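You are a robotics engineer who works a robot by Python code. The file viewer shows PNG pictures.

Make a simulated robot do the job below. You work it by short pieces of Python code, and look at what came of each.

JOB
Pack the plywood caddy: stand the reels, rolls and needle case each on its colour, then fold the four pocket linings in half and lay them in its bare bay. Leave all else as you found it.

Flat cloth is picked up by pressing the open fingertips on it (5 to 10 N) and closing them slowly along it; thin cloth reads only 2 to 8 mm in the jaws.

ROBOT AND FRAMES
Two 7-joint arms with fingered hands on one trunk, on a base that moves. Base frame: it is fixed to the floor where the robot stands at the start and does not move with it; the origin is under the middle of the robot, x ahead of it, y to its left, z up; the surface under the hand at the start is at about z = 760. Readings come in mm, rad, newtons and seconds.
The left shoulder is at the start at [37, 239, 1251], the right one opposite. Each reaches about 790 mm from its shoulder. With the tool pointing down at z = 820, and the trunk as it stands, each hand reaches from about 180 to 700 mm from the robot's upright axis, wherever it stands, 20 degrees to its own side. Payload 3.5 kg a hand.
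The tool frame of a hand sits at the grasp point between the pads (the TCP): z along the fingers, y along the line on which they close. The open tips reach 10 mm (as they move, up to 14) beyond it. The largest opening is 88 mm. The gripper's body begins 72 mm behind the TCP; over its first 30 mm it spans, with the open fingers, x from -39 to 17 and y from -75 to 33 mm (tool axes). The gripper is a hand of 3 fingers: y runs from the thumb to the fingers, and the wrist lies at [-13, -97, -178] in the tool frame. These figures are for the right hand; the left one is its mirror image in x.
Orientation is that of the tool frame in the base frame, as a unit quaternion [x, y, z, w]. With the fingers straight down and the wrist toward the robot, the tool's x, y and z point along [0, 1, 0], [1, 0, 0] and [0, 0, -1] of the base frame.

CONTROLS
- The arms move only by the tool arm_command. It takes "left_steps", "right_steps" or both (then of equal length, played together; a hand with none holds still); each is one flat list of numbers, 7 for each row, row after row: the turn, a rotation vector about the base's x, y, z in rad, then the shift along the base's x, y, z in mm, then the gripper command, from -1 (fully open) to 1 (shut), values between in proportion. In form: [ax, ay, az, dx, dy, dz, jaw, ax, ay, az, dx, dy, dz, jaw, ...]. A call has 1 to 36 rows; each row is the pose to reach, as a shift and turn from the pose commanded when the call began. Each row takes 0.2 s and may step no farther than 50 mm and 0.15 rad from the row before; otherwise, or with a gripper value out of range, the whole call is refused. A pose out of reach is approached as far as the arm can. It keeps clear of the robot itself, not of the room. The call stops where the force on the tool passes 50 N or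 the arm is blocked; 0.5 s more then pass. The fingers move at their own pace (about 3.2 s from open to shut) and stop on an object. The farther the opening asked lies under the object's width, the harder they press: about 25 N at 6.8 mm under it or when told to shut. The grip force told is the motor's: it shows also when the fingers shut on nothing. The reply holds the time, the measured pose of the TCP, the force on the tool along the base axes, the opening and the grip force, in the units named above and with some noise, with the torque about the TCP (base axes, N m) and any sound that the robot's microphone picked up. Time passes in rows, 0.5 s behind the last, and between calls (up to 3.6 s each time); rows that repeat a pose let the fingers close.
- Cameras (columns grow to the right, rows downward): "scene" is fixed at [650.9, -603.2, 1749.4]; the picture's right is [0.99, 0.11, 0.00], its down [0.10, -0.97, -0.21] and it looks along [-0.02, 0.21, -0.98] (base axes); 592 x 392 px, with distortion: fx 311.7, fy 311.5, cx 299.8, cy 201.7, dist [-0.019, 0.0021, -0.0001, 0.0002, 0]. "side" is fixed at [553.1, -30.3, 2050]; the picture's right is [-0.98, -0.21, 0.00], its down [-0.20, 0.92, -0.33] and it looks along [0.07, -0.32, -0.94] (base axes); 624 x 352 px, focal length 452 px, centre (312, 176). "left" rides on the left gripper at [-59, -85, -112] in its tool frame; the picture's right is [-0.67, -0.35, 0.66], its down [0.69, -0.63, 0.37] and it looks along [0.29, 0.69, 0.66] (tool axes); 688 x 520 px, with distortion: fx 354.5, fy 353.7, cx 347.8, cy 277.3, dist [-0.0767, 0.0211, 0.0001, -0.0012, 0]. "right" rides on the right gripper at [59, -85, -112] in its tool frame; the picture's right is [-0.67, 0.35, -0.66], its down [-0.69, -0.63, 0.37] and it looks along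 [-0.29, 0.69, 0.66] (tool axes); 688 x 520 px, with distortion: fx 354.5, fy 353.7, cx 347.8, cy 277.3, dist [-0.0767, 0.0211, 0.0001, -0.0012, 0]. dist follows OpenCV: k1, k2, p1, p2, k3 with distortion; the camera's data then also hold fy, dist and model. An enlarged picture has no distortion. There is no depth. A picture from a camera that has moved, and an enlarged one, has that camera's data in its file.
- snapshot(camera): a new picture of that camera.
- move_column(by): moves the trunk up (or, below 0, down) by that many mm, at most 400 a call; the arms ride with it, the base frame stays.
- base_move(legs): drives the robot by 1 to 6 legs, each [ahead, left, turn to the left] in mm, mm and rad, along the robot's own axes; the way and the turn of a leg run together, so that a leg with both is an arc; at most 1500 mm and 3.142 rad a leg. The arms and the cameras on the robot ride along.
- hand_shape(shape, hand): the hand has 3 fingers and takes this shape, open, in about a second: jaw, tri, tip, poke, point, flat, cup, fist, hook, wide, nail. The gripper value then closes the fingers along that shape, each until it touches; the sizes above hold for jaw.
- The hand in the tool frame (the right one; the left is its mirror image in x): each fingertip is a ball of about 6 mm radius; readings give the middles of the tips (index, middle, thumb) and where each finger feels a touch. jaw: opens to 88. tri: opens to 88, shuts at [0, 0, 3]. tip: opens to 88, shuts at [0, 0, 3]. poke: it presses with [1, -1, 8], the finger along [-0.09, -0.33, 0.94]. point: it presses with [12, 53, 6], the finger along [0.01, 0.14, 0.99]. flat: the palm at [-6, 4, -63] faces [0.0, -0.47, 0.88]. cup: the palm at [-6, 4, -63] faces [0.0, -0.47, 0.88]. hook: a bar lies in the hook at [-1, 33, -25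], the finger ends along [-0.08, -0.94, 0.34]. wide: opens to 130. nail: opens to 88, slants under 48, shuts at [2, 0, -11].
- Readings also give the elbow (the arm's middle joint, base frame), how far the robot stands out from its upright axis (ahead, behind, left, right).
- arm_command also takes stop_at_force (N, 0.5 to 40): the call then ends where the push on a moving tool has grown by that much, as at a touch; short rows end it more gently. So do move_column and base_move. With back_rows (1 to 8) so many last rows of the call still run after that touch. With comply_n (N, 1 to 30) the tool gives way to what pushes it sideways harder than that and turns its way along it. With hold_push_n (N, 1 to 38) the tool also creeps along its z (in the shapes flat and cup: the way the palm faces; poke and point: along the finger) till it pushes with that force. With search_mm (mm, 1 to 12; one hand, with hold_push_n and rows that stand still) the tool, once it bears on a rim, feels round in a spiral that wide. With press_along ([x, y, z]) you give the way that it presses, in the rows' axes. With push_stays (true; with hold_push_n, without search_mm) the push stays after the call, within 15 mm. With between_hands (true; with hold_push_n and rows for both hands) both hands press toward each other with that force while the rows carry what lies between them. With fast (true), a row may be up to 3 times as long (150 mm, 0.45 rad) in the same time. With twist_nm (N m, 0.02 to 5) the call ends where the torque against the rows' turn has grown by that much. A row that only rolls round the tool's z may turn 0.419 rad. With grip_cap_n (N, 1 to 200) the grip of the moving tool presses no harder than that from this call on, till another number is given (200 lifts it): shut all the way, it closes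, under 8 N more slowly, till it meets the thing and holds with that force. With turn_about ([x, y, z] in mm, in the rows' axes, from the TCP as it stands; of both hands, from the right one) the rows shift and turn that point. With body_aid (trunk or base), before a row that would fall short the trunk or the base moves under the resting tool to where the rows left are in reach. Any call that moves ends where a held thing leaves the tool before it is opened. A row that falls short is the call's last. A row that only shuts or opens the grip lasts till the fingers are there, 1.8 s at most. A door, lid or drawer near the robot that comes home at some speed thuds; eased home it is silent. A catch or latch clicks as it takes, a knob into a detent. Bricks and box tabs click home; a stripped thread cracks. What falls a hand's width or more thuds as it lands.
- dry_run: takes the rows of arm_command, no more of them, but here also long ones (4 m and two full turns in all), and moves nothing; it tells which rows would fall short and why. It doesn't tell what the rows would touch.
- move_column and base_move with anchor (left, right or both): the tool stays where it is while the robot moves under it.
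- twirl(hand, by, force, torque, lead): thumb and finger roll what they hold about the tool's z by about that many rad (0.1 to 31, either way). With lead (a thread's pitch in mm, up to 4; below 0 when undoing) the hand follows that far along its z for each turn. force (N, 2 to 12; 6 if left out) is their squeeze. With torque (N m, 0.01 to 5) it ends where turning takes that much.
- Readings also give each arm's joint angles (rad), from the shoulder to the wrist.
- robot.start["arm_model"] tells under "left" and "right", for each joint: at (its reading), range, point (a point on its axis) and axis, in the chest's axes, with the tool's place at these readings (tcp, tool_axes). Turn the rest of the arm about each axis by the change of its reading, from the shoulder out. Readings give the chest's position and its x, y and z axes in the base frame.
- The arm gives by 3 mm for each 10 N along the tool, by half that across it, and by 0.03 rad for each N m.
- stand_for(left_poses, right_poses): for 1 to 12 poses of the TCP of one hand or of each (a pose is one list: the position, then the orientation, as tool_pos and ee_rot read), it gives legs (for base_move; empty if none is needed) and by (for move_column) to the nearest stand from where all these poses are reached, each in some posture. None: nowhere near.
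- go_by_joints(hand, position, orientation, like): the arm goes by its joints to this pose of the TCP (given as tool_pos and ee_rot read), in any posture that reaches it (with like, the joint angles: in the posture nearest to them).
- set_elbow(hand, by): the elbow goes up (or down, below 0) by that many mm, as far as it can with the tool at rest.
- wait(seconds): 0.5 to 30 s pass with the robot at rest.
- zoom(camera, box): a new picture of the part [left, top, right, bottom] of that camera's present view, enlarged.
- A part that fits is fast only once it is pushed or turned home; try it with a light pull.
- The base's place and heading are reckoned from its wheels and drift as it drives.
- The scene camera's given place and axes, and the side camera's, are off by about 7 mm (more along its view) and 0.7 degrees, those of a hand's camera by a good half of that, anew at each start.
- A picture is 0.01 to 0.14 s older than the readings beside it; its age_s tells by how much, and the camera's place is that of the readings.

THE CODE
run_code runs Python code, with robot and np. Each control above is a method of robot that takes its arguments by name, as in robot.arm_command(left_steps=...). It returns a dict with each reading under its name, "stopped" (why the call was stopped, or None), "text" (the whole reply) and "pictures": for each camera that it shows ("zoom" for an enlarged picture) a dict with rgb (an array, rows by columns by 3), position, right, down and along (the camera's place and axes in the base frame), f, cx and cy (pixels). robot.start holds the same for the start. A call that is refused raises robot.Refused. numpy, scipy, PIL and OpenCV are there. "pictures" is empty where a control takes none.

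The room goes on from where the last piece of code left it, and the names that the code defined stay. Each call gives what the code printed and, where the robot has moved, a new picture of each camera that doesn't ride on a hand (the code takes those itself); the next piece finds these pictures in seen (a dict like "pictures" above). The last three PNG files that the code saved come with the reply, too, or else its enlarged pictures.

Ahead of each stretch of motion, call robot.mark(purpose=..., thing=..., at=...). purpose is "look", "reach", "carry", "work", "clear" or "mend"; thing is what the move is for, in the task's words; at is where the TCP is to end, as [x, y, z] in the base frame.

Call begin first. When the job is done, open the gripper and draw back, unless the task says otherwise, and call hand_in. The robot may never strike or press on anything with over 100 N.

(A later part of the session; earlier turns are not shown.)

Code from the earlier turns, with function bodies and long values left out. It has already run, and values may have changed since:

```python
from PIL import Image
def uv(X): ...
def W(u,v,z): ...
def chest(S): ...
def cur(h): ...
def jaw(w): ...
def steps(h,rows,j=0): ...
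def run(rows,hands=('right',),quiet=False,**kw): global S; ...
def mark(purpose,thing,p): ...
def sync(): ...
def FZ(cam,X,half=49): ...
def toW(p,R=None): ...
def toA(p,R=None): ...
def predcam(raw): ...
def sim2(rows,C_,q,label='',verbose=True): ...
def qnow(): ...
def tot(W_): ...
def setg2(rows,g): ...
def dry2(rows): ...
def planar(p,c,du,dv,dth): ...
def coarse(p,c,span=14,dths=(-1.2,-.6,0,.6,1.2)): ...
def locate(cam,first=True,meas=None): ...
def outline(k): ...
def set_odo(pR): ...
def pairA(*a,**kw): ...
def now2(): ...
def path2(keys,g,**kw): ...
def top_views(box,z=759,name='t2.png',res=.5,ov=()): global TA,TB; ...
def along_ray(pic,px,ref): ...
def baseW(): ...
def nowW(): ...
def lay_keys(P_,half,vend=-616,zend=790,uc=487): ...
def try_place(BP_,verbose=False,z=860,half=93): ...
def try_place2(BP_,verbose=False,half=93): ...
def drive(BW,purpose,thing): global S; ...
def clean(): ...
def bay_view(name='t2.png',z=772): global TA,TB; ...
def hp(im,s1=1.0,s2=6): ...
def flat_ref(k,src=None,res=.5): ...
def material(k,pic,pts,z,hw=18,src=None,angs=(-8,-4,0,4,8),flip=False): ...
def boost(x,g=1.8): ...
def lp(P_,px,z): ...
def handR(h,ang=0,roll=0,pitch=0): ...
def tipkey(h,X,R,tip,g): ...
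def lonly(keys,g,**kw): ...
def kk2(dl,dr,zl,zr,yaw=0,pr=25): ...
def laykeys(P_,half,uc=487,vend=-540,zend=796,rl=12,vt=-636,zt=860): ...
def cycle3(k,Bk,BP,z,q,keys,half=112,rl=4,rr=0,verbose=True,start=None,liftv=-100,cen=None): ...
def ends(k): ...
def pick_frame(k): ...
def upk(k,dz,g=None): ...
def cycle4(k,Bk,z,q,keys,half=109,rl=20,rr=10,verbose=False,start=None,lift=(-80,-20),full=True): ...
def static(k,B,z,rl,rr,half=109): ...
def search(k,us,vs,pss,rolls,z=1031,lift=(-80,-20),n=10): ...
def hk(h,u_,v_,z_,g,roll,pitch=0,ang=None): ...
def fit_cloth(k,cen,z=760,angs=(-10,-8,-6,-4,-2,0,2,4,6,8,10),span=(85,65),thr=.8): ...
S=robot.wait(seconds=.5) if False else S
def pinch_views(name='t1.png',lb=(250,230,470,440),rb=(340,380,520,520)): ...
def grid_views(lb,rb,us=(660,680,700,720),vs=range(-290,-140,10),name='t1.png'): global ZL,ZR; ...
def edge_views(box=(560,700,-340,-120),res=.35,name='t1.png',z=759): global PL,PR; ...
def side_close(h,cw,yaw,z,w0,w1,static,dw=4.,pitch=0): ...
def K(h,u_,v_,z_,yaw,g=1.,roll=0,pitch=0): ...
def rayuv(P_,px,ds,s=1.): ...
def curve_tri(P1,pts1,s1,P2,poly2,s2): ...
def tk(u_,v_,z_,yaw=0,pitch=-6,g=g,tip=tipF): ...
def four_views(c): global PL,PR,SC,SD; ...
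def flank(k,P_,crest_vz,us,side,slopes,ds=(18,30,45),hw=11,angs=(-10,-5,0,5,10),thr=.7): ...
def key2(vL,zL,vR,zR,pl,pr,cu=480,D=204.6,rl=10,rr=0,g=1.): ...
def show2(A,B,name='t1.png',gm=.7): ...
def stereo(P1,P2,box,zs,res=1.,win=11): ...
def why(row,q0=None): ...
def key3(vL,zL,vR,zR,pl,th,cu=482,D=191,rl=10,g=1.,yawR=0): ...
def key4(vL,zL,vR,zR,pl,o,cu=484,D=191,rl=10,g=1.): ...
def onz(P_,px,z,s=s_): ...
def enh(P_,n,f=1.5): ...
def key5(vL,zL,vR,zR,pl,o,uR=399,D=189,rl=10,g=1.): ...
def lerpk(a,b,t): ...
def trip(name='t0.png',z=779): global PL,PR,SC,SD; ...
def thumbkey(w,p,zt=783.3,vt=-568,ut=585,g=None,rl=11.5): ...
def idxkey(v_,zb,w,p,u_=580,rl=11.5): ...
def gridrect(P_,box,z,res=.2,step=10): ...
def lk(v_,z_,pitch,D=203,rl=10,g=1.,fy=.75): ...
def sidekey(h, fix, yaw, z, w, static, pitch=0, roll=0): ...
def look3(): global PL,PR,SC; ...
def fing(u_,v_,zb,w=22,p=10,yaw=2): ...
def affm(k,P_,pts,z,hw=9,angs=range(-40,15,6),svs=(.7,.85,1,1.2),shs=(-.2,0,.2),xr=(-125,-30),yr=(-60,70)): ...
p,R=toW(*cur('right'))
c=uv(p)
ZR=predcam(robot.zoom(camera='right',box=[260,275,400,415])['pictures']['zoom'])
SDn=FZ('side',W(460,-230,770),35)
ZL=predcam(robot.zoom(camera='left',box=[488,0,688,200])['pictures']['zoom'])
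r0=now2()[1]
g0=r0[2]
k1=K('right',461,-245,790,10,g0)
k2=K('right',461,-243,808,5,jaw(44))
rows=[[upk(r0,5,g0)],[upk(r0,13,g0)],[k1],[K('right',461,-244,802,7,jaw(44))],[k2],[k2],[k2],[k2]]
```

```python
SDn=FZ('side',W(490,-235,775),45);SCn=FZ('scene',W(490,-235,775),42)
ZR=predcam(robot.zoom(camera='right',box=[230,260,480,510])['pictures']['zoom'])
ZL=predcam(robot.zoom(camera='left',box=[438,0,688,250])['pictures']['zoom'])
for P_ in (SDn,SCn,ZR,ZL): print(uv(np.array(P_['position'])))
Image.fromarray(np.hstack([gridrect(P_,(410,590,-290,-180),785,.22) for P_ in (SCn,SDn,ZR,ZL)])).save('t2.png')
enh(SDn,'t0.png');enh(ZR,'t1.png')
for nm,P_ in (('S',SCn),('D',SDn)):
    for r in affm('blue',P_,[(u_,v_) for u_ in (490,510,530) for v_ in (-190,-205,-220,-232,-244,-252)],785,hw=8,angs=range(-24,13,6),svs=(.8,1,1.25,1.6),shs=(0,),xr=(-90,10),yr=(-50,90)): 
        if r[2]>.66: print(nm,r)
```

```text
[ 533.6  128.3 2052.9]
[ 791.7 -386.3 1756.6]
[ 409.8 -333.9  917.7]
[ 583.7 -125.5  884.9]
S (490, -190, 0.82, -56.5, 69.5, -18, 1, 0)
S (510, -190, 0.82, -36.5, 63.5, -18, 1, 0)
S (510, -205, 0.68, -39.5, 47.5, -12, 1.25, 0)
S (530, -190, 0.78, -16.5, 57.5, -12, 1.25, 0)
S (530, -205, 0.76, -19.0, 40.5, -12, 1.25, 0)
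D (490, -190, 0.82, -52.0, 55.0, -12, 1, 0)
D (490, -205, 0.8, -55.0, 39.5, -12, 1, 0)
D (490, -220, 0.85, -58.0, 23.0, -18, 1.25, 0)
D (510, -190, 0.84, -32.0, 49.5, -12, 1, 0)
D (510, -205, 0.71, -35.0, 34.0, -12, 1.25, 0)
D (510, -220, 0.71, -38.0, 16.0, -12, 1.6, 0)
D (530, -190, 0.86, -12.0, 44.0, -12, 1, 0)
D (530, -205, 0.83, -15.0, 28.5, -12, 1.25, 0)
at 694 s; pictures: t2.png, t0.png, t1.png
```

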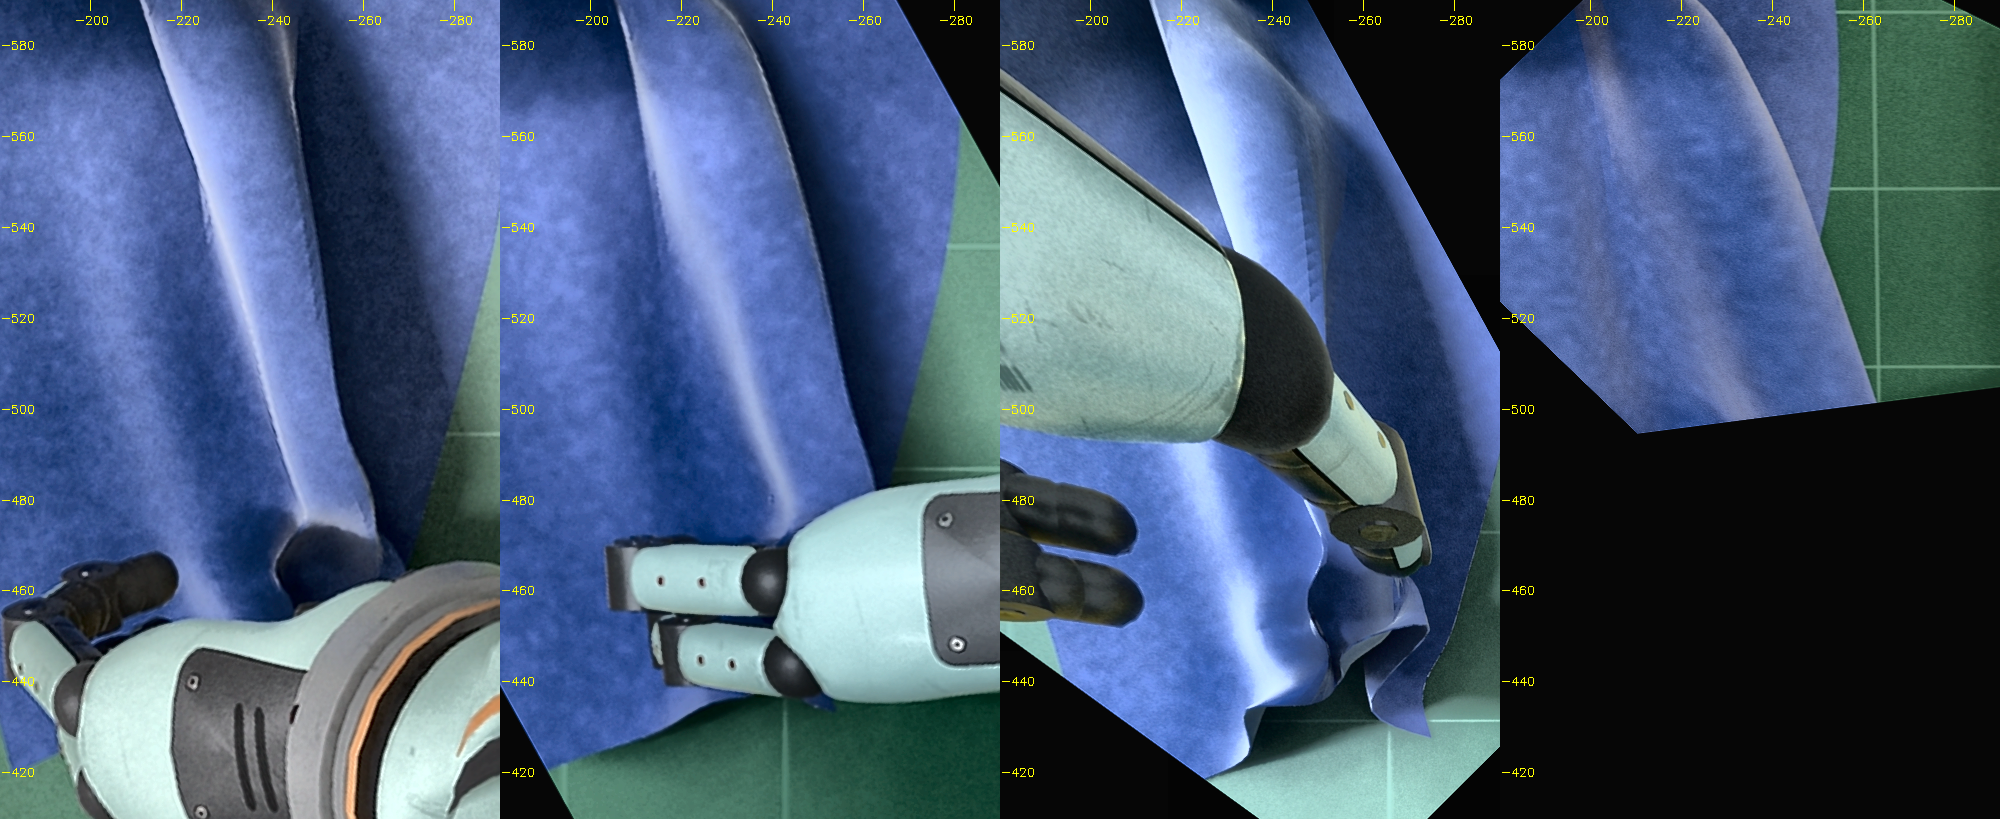

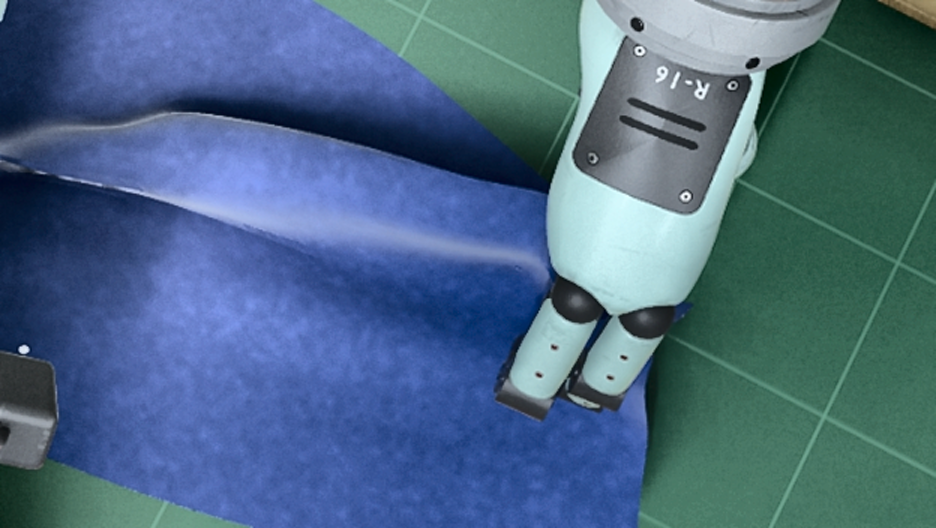

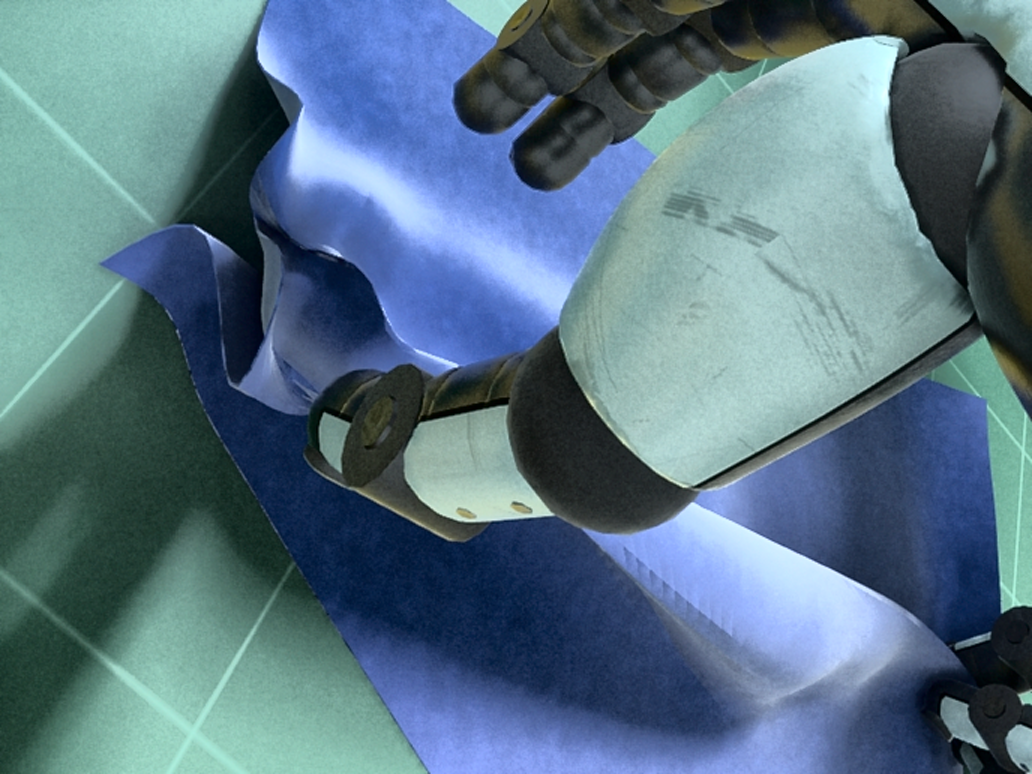

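```python
sync();r0=now2()[1]
k1=fing(477,-213,792,w=48,p=10,yaw=9);k2=fing(477,-213,766,w=48,p=10,yaw=9)
rows=[[lerpk(r0,k1,.5)],[k1],[lerpk(k1,k2,.5)],[k2]]
rows2=[[fing(477,-213,z,w=48,p=10,yaw=9)] for z in (763.5,761.5,760,758.5,757.5,756.5)]
rows3=[[fing(477+d*.16,-213-d,758,w=48,p=10,yaw=9)] for d in (4,8,12,16,19,19)]
l0=now2()[0]
print(sim2([[l0,r_[0]] for r_ in rows+rows2+rows3],chest(S),qnow(),'x')[1],dry2([[l0,r_[0]] for r_ in rows+rows2+rows3]))
mark('reach','blue pocket lining',k2[0]);r=run(rows,('right',),quiet=True)
r=run(rows2,('right',),stop_at_force=6)
look3()
```

```text
x        n16 cl 56 self 89 mg 0.29 er 0.0 sg 0.64 v 0.11 L [0.53, 1.23, -0.13, 1.74, 1.86, -1.31, -0.05] [514. 124. 921.] R [1.87, -0.09, -1.36, 0.7, 2.48, -1.6, -0.92] [ 229. -414. 1002.]
DRY right hand would fall short: row 2, 3, 4, 5, 6, 7, 8, 9, 10, 11, 12, 13, 14, 15, 16 (row 2: the arm would meet the robot's body; short by 4.0 mm and 0.035 rad; the last pose is in reach with the trunk moved by -100.0 mm; with body_aid the robot looks for a place from which the rows are in reach)
left fingertips at the last pose, as now bent (base frame): [[555.0, -396.0, 771.0], [570.0, -400.0, 769.0], [563.0, -388.0, 770.0]]
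right fingertips at the last pose, as now bent (base frame): [[383.0, -369.0, 765.0], [397.0, -372.0, 765.0], [379.0, -425.0, 776.0]]
[np.float64(55.86269739258523), np.float64(89.31436592971448), np.float64(0.28509636981029074), np.float64(1.0432204487544739e-08), np.float64(0.6403075093643129), np.float64(0.11198918343009645)] False
t=695.3 stopped=None
 right tcp(uvz) [ 477.  -251.7  795.9] cmd [ 477.  -251.7  795.9] F(uvz) [ 0.8 -1.2  0.2] gap 46.9 grip 0.1 elbow [ 224.6 -417.2 1015. ] q [1.904, -0.077, -1.332, 0.775, 2.491, -1.59, -0.845] tips [[5.4, 30.7, 3.0], [-8.8, 29.8, 2.9], [-0.4, -29.8, 1.7]]
  >> right hand out of reach, approached as far as the arm can: row 1 (row 1: the arm would meet the robot's body; short by 18.0 mm and 0.017 rad)
  >> right joints allow a turn about the tool's z of: [1.047, 0.0]
left [ 650.9 -205.3  773.1] [[644.7, -205.4, 769.4], [660.3, -205.6, 767.6], [649.9, -195.8, 769.0]]
right [ 477.8 -241.5  794.8] [[468.1, -212.7, 787.4], [482.2, -211.4, 787.6], [482.6, -270.8, 797.5]]
at 695 s; pictures: scene, side, t2.png, t0.png, t1.png
```

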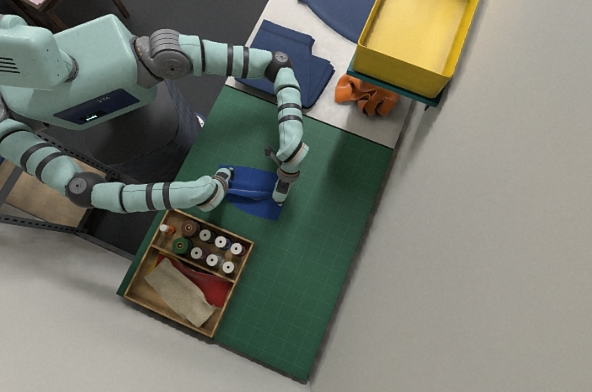

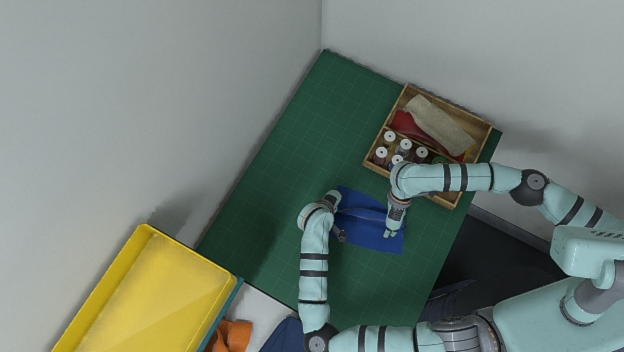

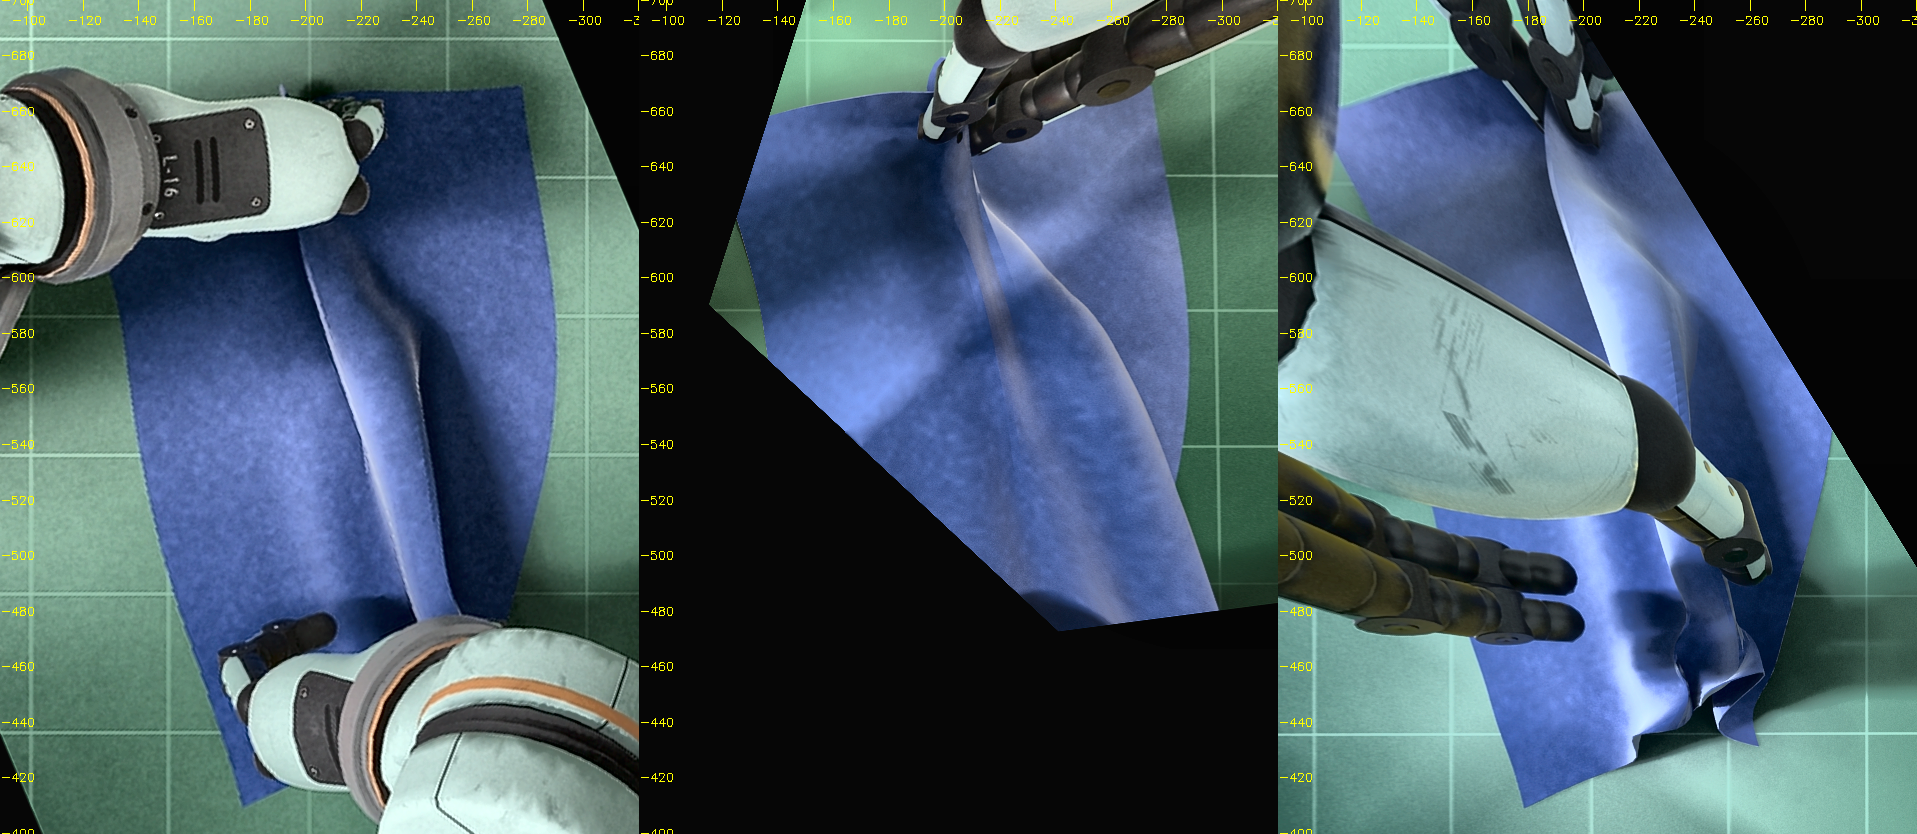

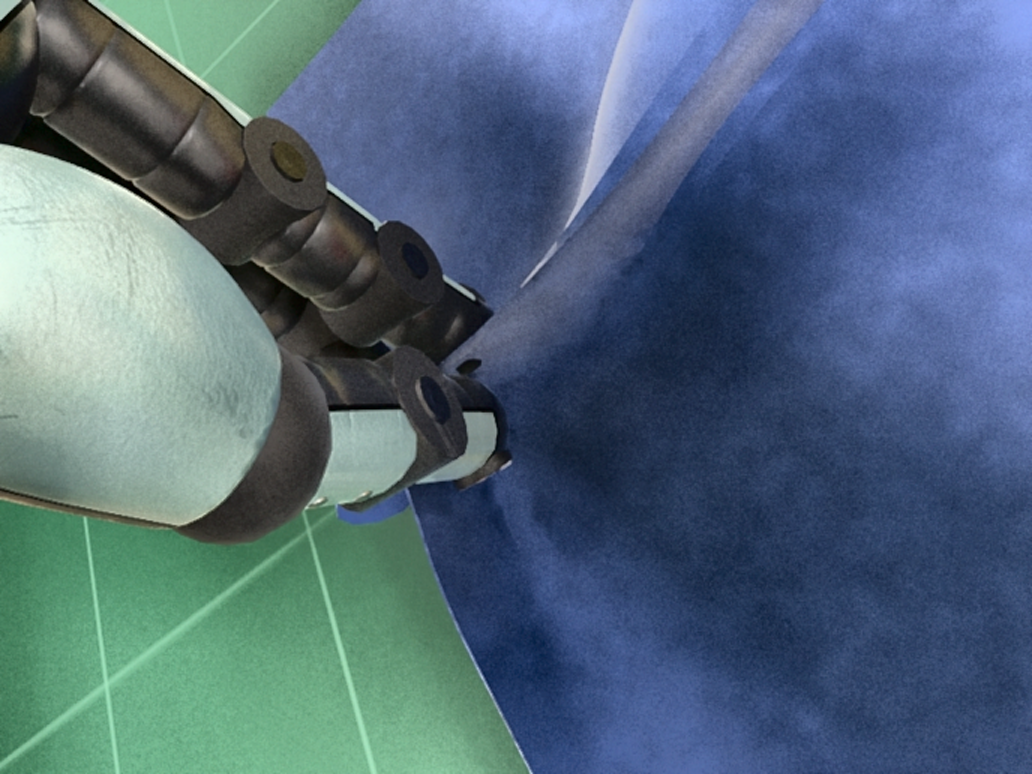

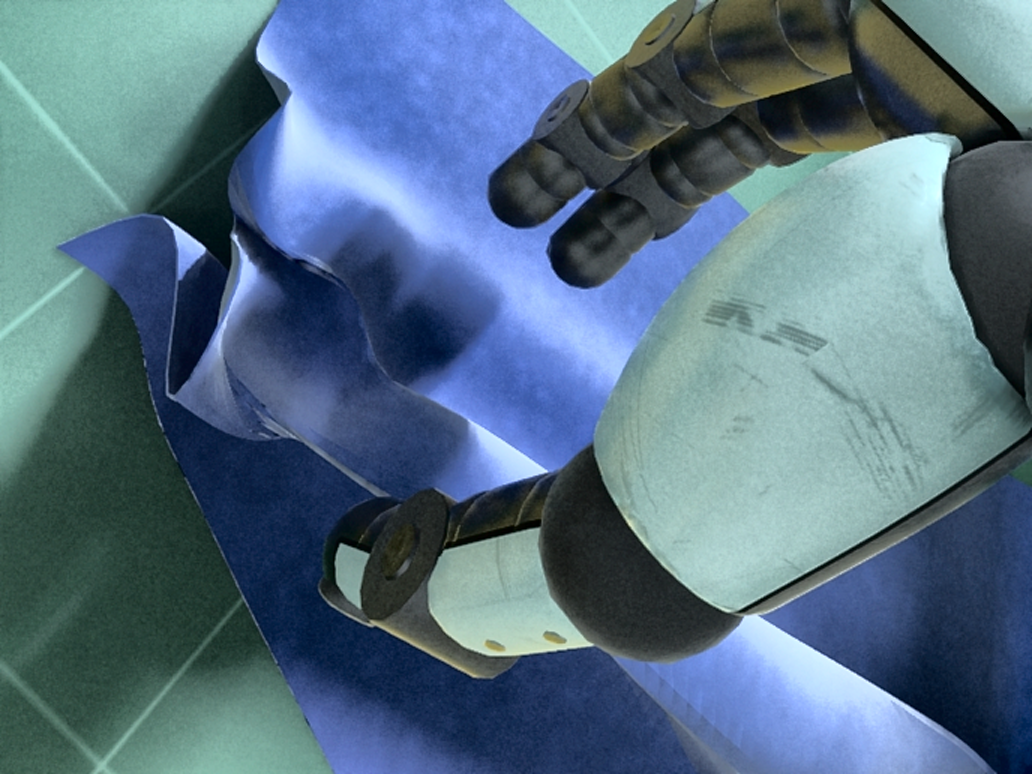

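```python
sync();l0,r0=now2()
def fing2(u_,v_,zb,w,p,yaw,roll=0): return tipkey('right',(u_,v_,zb+6),handR('right',yaw,roll,p),(-2,(w+12)/2,3),jaw(w))
for yaw,p_,ro in ((3,10,0),(0,10,0),(5,6,0),(3,8,0),(5,8,5),(5,8,-5),(-3,10,0)):
    k1=fing2(478,-213,778,48,p_,yaw,ro)
    rows=[[lerpk(r0,k1,.5)],[k1]]+[[fing2(478,-213,z,48,p_,yaw,ro)] for z in (766,757)]+[[fing2(481,-232,758,48,p_,yaw,ro)]]
    d=robot.dry_run(right_steps=steps('right',rows,0))
    print(yaw,p_,ro,d['text'].split('\n')[0][:170])
```

```text
3 10 0 every row is in reach
0 10 0 every row is in reach
5 6 0 every row is in reach
3 8 0 every row is in reach
5 8 5 every row is in reach
5 8 -5 right hand would fall short: row 2, 3, 4, 5 (row 2: the arm would meet the robot's body; short by 3.0 mm and 0.087 rad; the last pose is in reach with the trunk moved by 
-3 10 0 every row is in reach
at 695 s; pictures: scene, side
```

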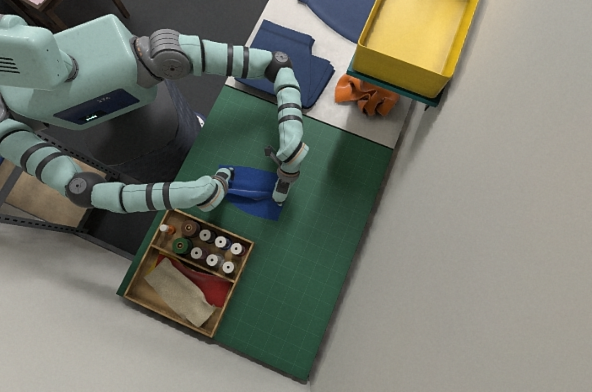

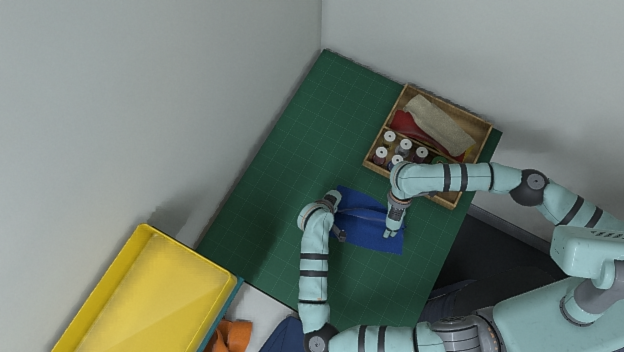

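```python
sync();l0,r0=now2()
F_=lambda u_,v_,z: fing2(u_,v_,z,48,9,3)
k1=F_(477,-214,776);rows=[[lerpk(r0,k1,.6)],[k1],[F_(477,-214,767)]]
mark('reach','blue pocket lining',F_(480,-232,758)[0]);r=run(rows,('right',),quiet=True)
r=run([[F_(477,-214,z)] for z in (764.5,762.5,760.5,759,758,757,756)],('right',),stop_at_force=6)
fz=S['right_wrist_force'][2]
if fz>3:
    sync();r0=now2()[1];dvec=toA(W(480,-232,0),r0[1])[0]-toA(W(477,-214,0),r0[1])[0]
    r=run([[(r0[0]+dvec*t,r0[1],jaw(48))] for t in (.2,.4,.6,.8,1)],('right',),hold_push_n=6)
look3()
```

```text
t=698.2 stopped=stopped in row 7 (right hand): the force on the tool changed by as much as was asked; the commanded pose now lies on the row's line, as far along as the tool got
 right tcp(uvz) [ 475.5 -254.3  774.9] cmd [ 475.5 -254.3  774.9] F(uvz) [ 0.3 -0.6  1.4] gap 47.2 grip 0.1 elbow [ 221.4 -424.4 1008. ] q [1.881, -0.058, -1.396, 0.822, 2.449, -1.477, -0.799] tips [[5.4, 30.7, 3.0], [-8.8, 29.8, 2.9], [-0.4, -29.8, 1.7]]
  >> right joints allow a turn about the tool's z of: [0.873, 0.0]
  >> stopped in row 7 (right hand): the force on the tool changed by as much as was asked; the commanded pose now lies on the row's line, as far along as the tool got
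left [ 650.8 -205.3  773.1] [[644.6, -205.4, 769.4], [660.2, -205.6, 767.6], [649.8, -195.9, 769.0]]
right [ 476.3 -244.1  773.8] [[469.2, -214.6, 765.9], [483.4, -214.6, 766.1], [478.5, -273.7, 776.9]]
at 698 s; pictures: scene, side, t2.png, t0.png, t1.png
```

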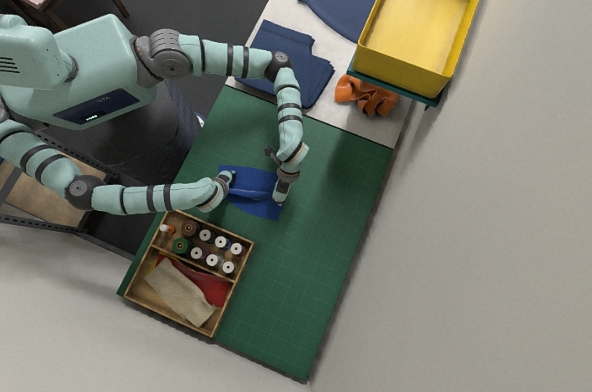

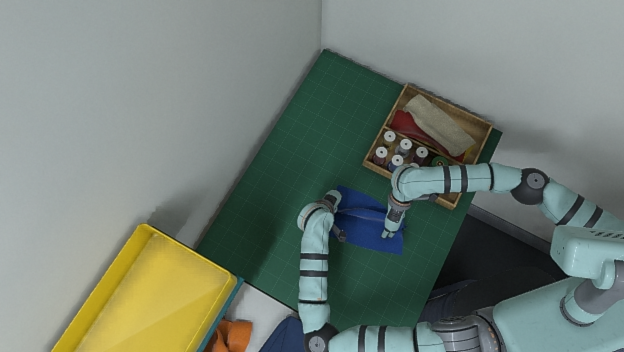

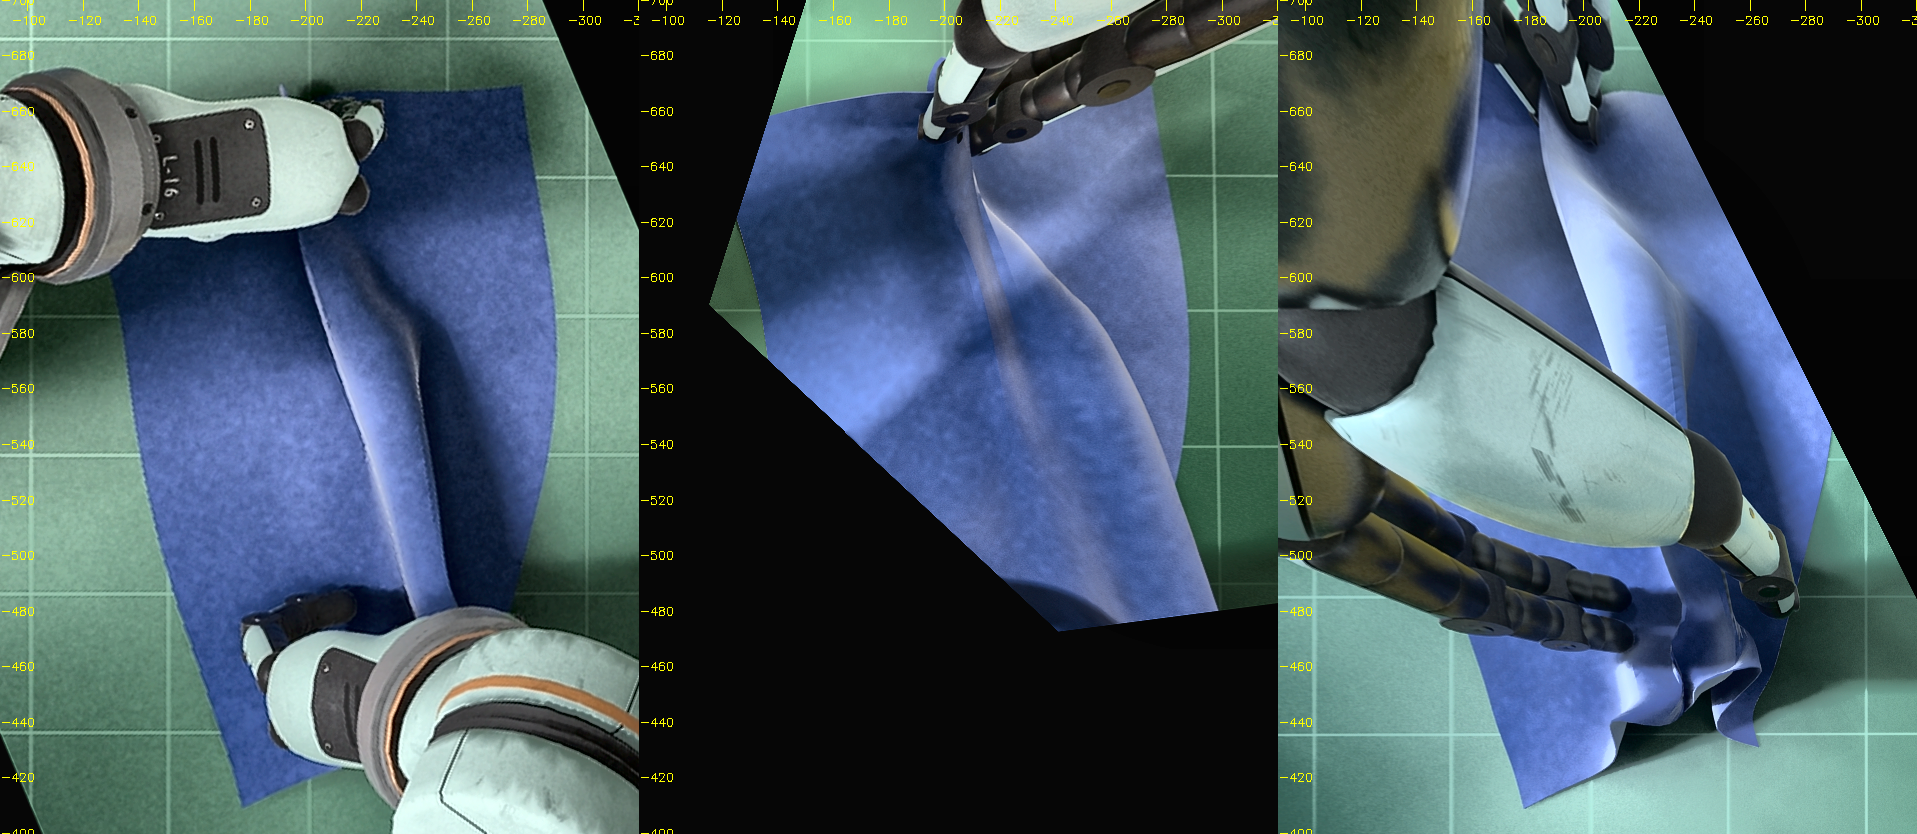

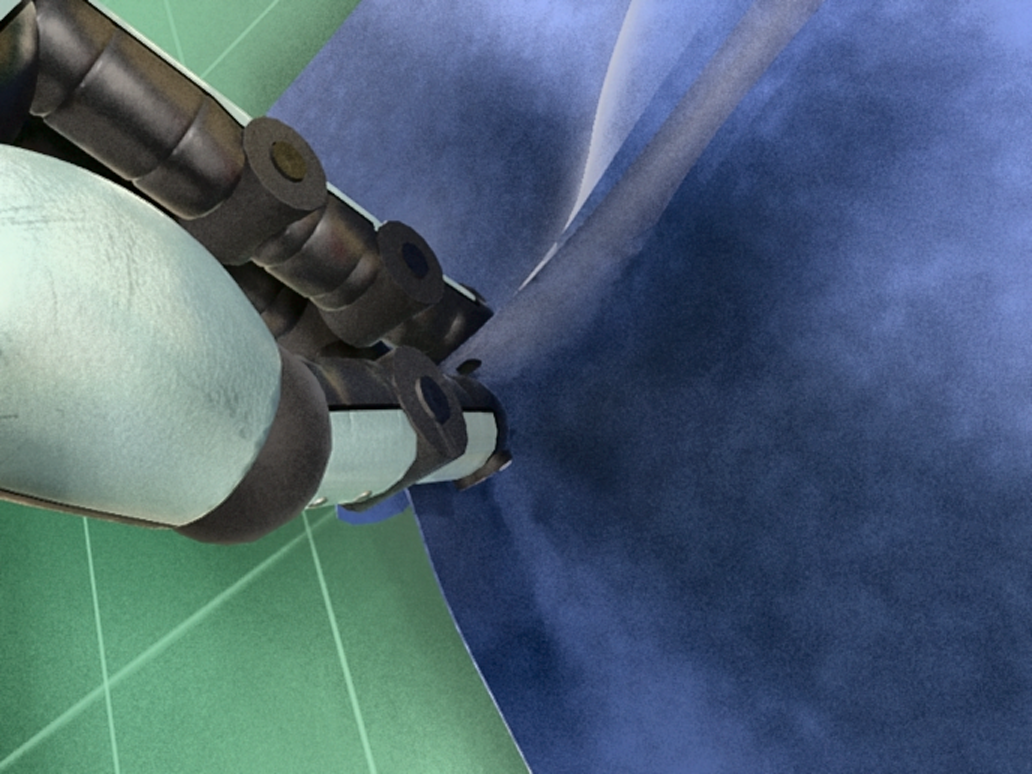

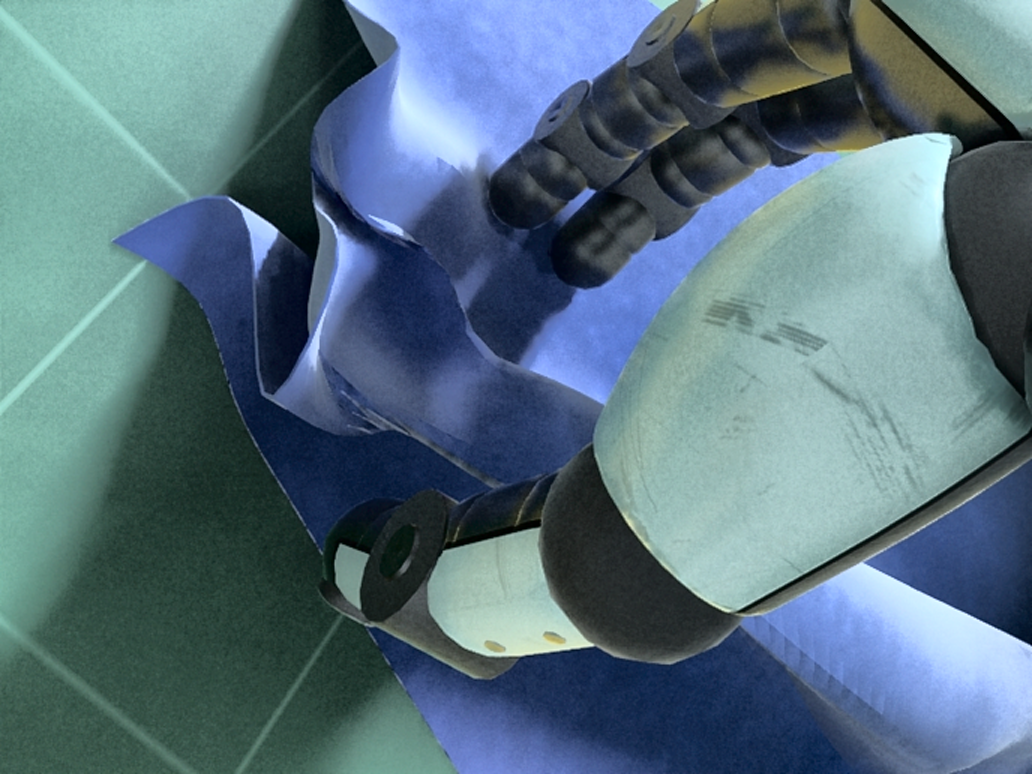

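```python
sync();r0=now2()[1];dvec=toA(W(480,-233,0),r0[1])[0]-toA(W(477,-214,0),r0[1])[0];dz=np.array([0,0,-1.3])
r=run([[(r0[0]+dz+dvec*t,r0[1],jaw(48))] for t in (0,.15,.35,.55,.75,.9,1)],('right',),hold_push_n=6)
look3()
```

```text
t=700.1 stopped=None
 right tcp(uvz) [ 477.8 -271.7  774.7] cmd [ 477.8 -271.7  774.7] F(uvz) [0.6 3.4 4.4] gap 48.3 grip 0.0 elbow [ 220.  -430.1 1006. ] q [1.866, -0.038, -1.381, 0.796, 2.459, -1.511, -0.831] tips [[5.1, 32.7, 2.9], [-9.1, 28.7, 3.4], [-0.1, -30.9, 2.2]]
  >> right joints allow a turn about the tool's z of: [1.047, 0.0]
left [ 650.7 -205.   773.2] [[644.5, -205.2, 769.5], [660.1, -205.3, 767.7], [649.7, -195.6, 769.1]]
right [ 479.2 -261.4  773.6] [[472.2, -229.9, 765.7], [486.6, -233.1, 765.7], [481.1, -292.2, 776.2]]
at 700 s; pictures: scene, side, t2.png, t0.png, t1.png
```

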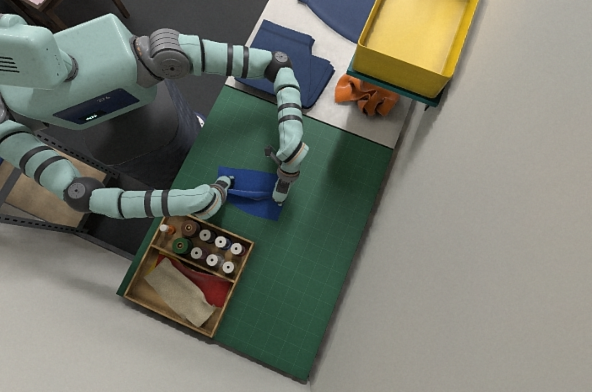

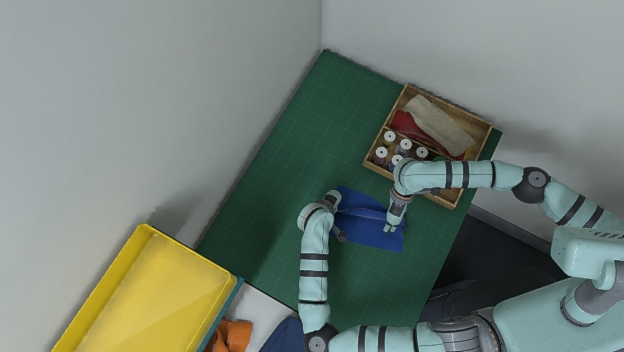

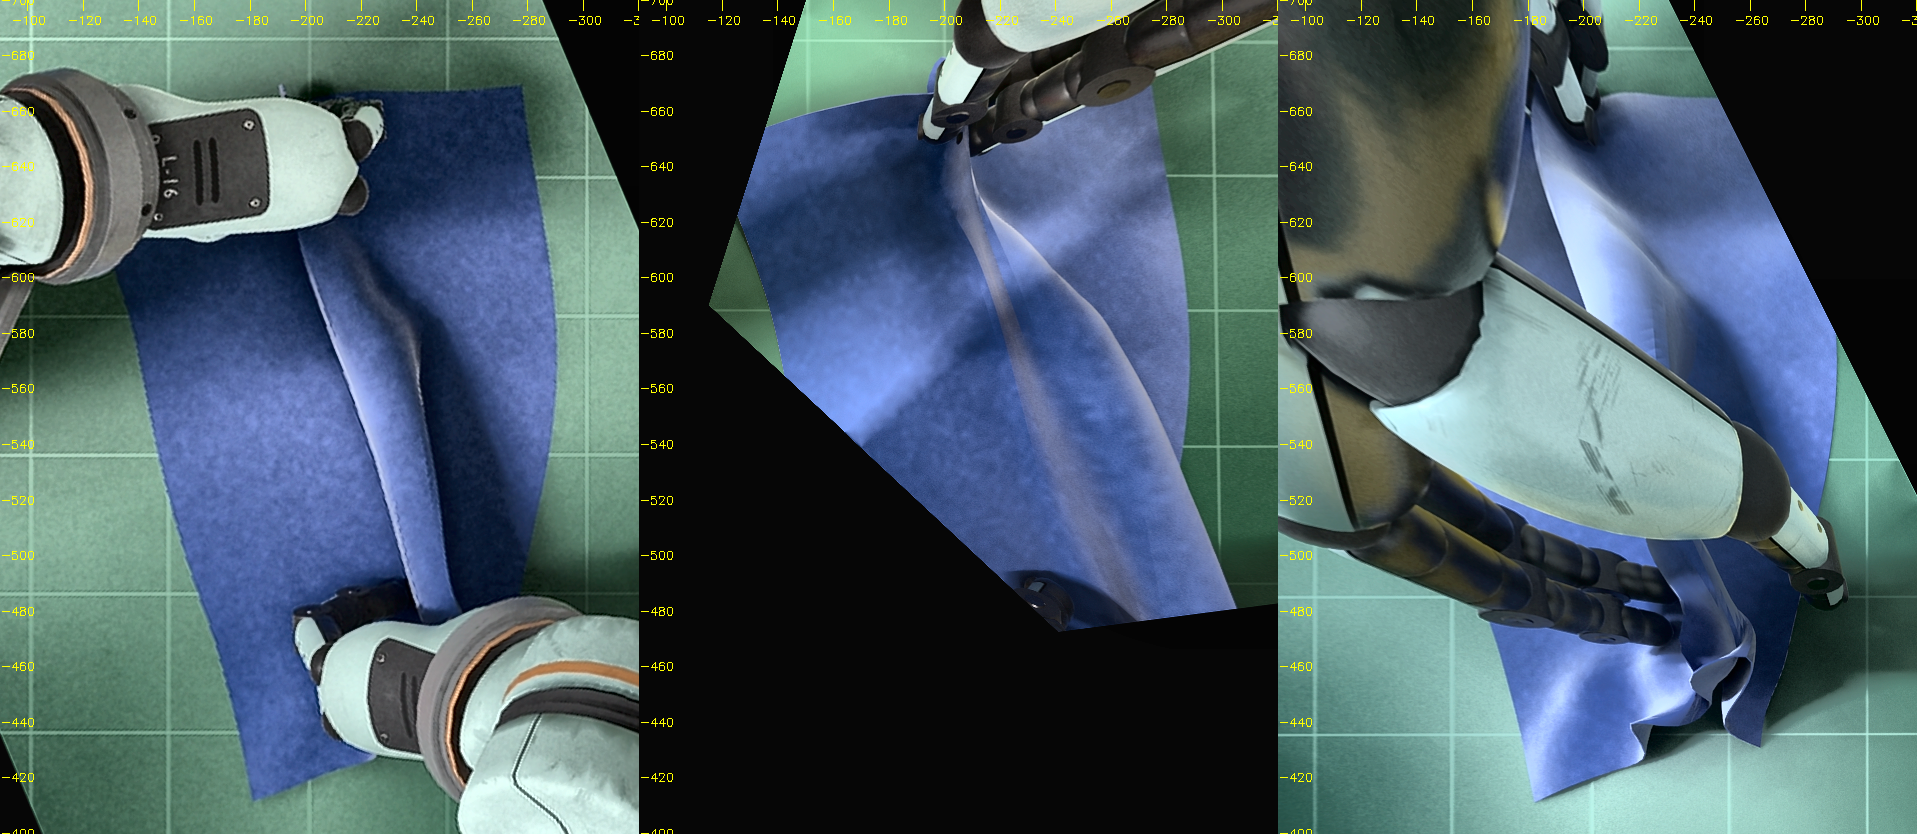

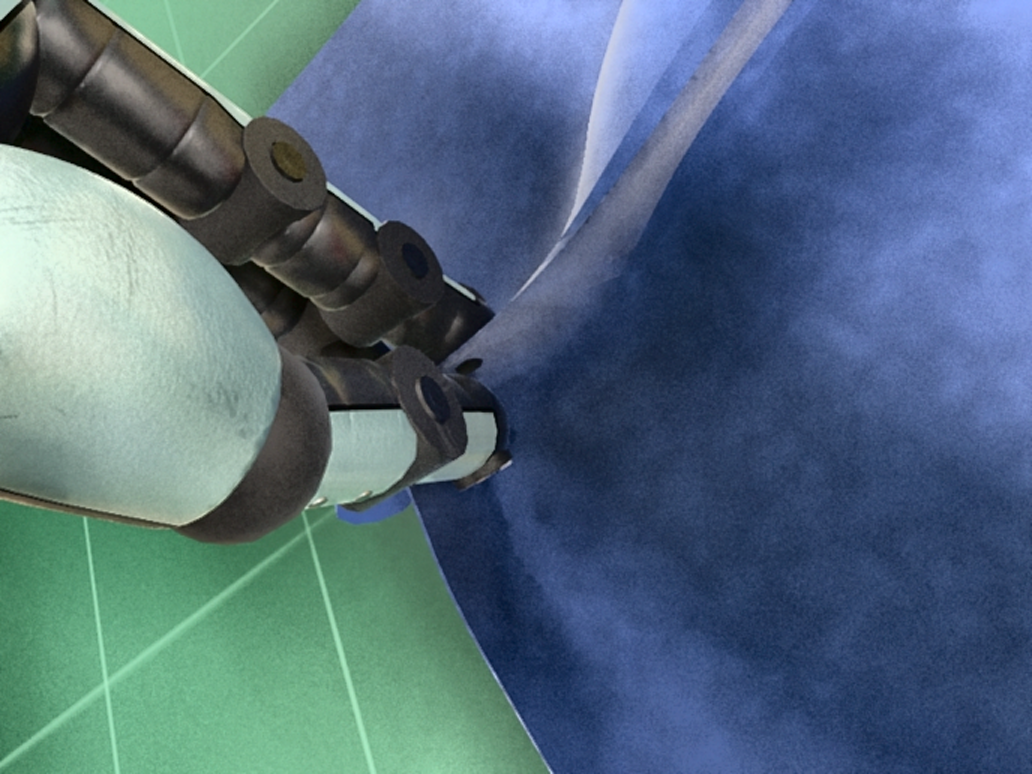

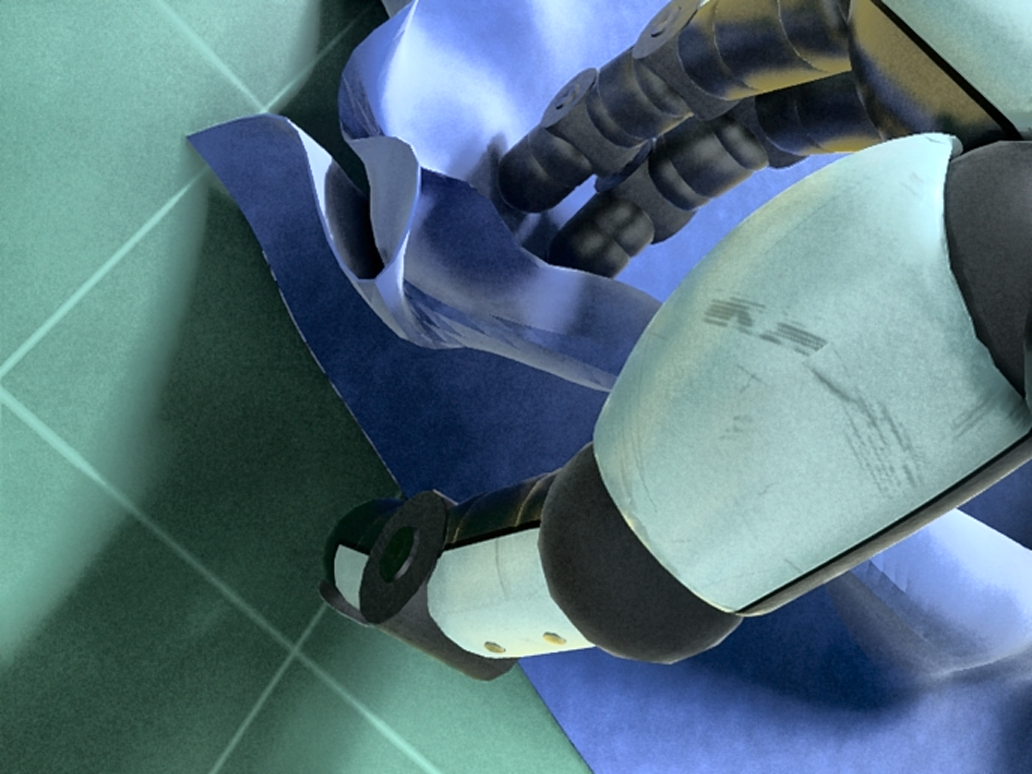

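```python
SDn=FZ('side',W(490,-245,780),35);SCn=FZ('scene',W(490,-245,780),35)
ZR=predcam(robot.zoom(camera='right',box=[260,250,480,470])['pictures']['zoom'])
ZL=predcam(robot.zoom(camera='left',box=[508,0,688,180])['pictures']['zoom'])
for P_ in (SCn,SDn,ZR,ZL): print(uv(np.array(P_['position'])))
Image.fromarray(np.hstack([gridrect(P_,(430,560,-285,-215),785,.145) for P_ in (SCn,SDn,ZR,ZL)])).save('t2.png')
enh(ZL,'t0.png');enh(ZR,'t1.png')
```

```text
[ 791.7 -386.3 1756.6]
[ 533.6  128.3 2052.9]
[ 424.7 -331.   896.9]
[ 583.5 -125.2  884.9]
at 700 s; pictures: t2.png, t0.png, t1.png
```

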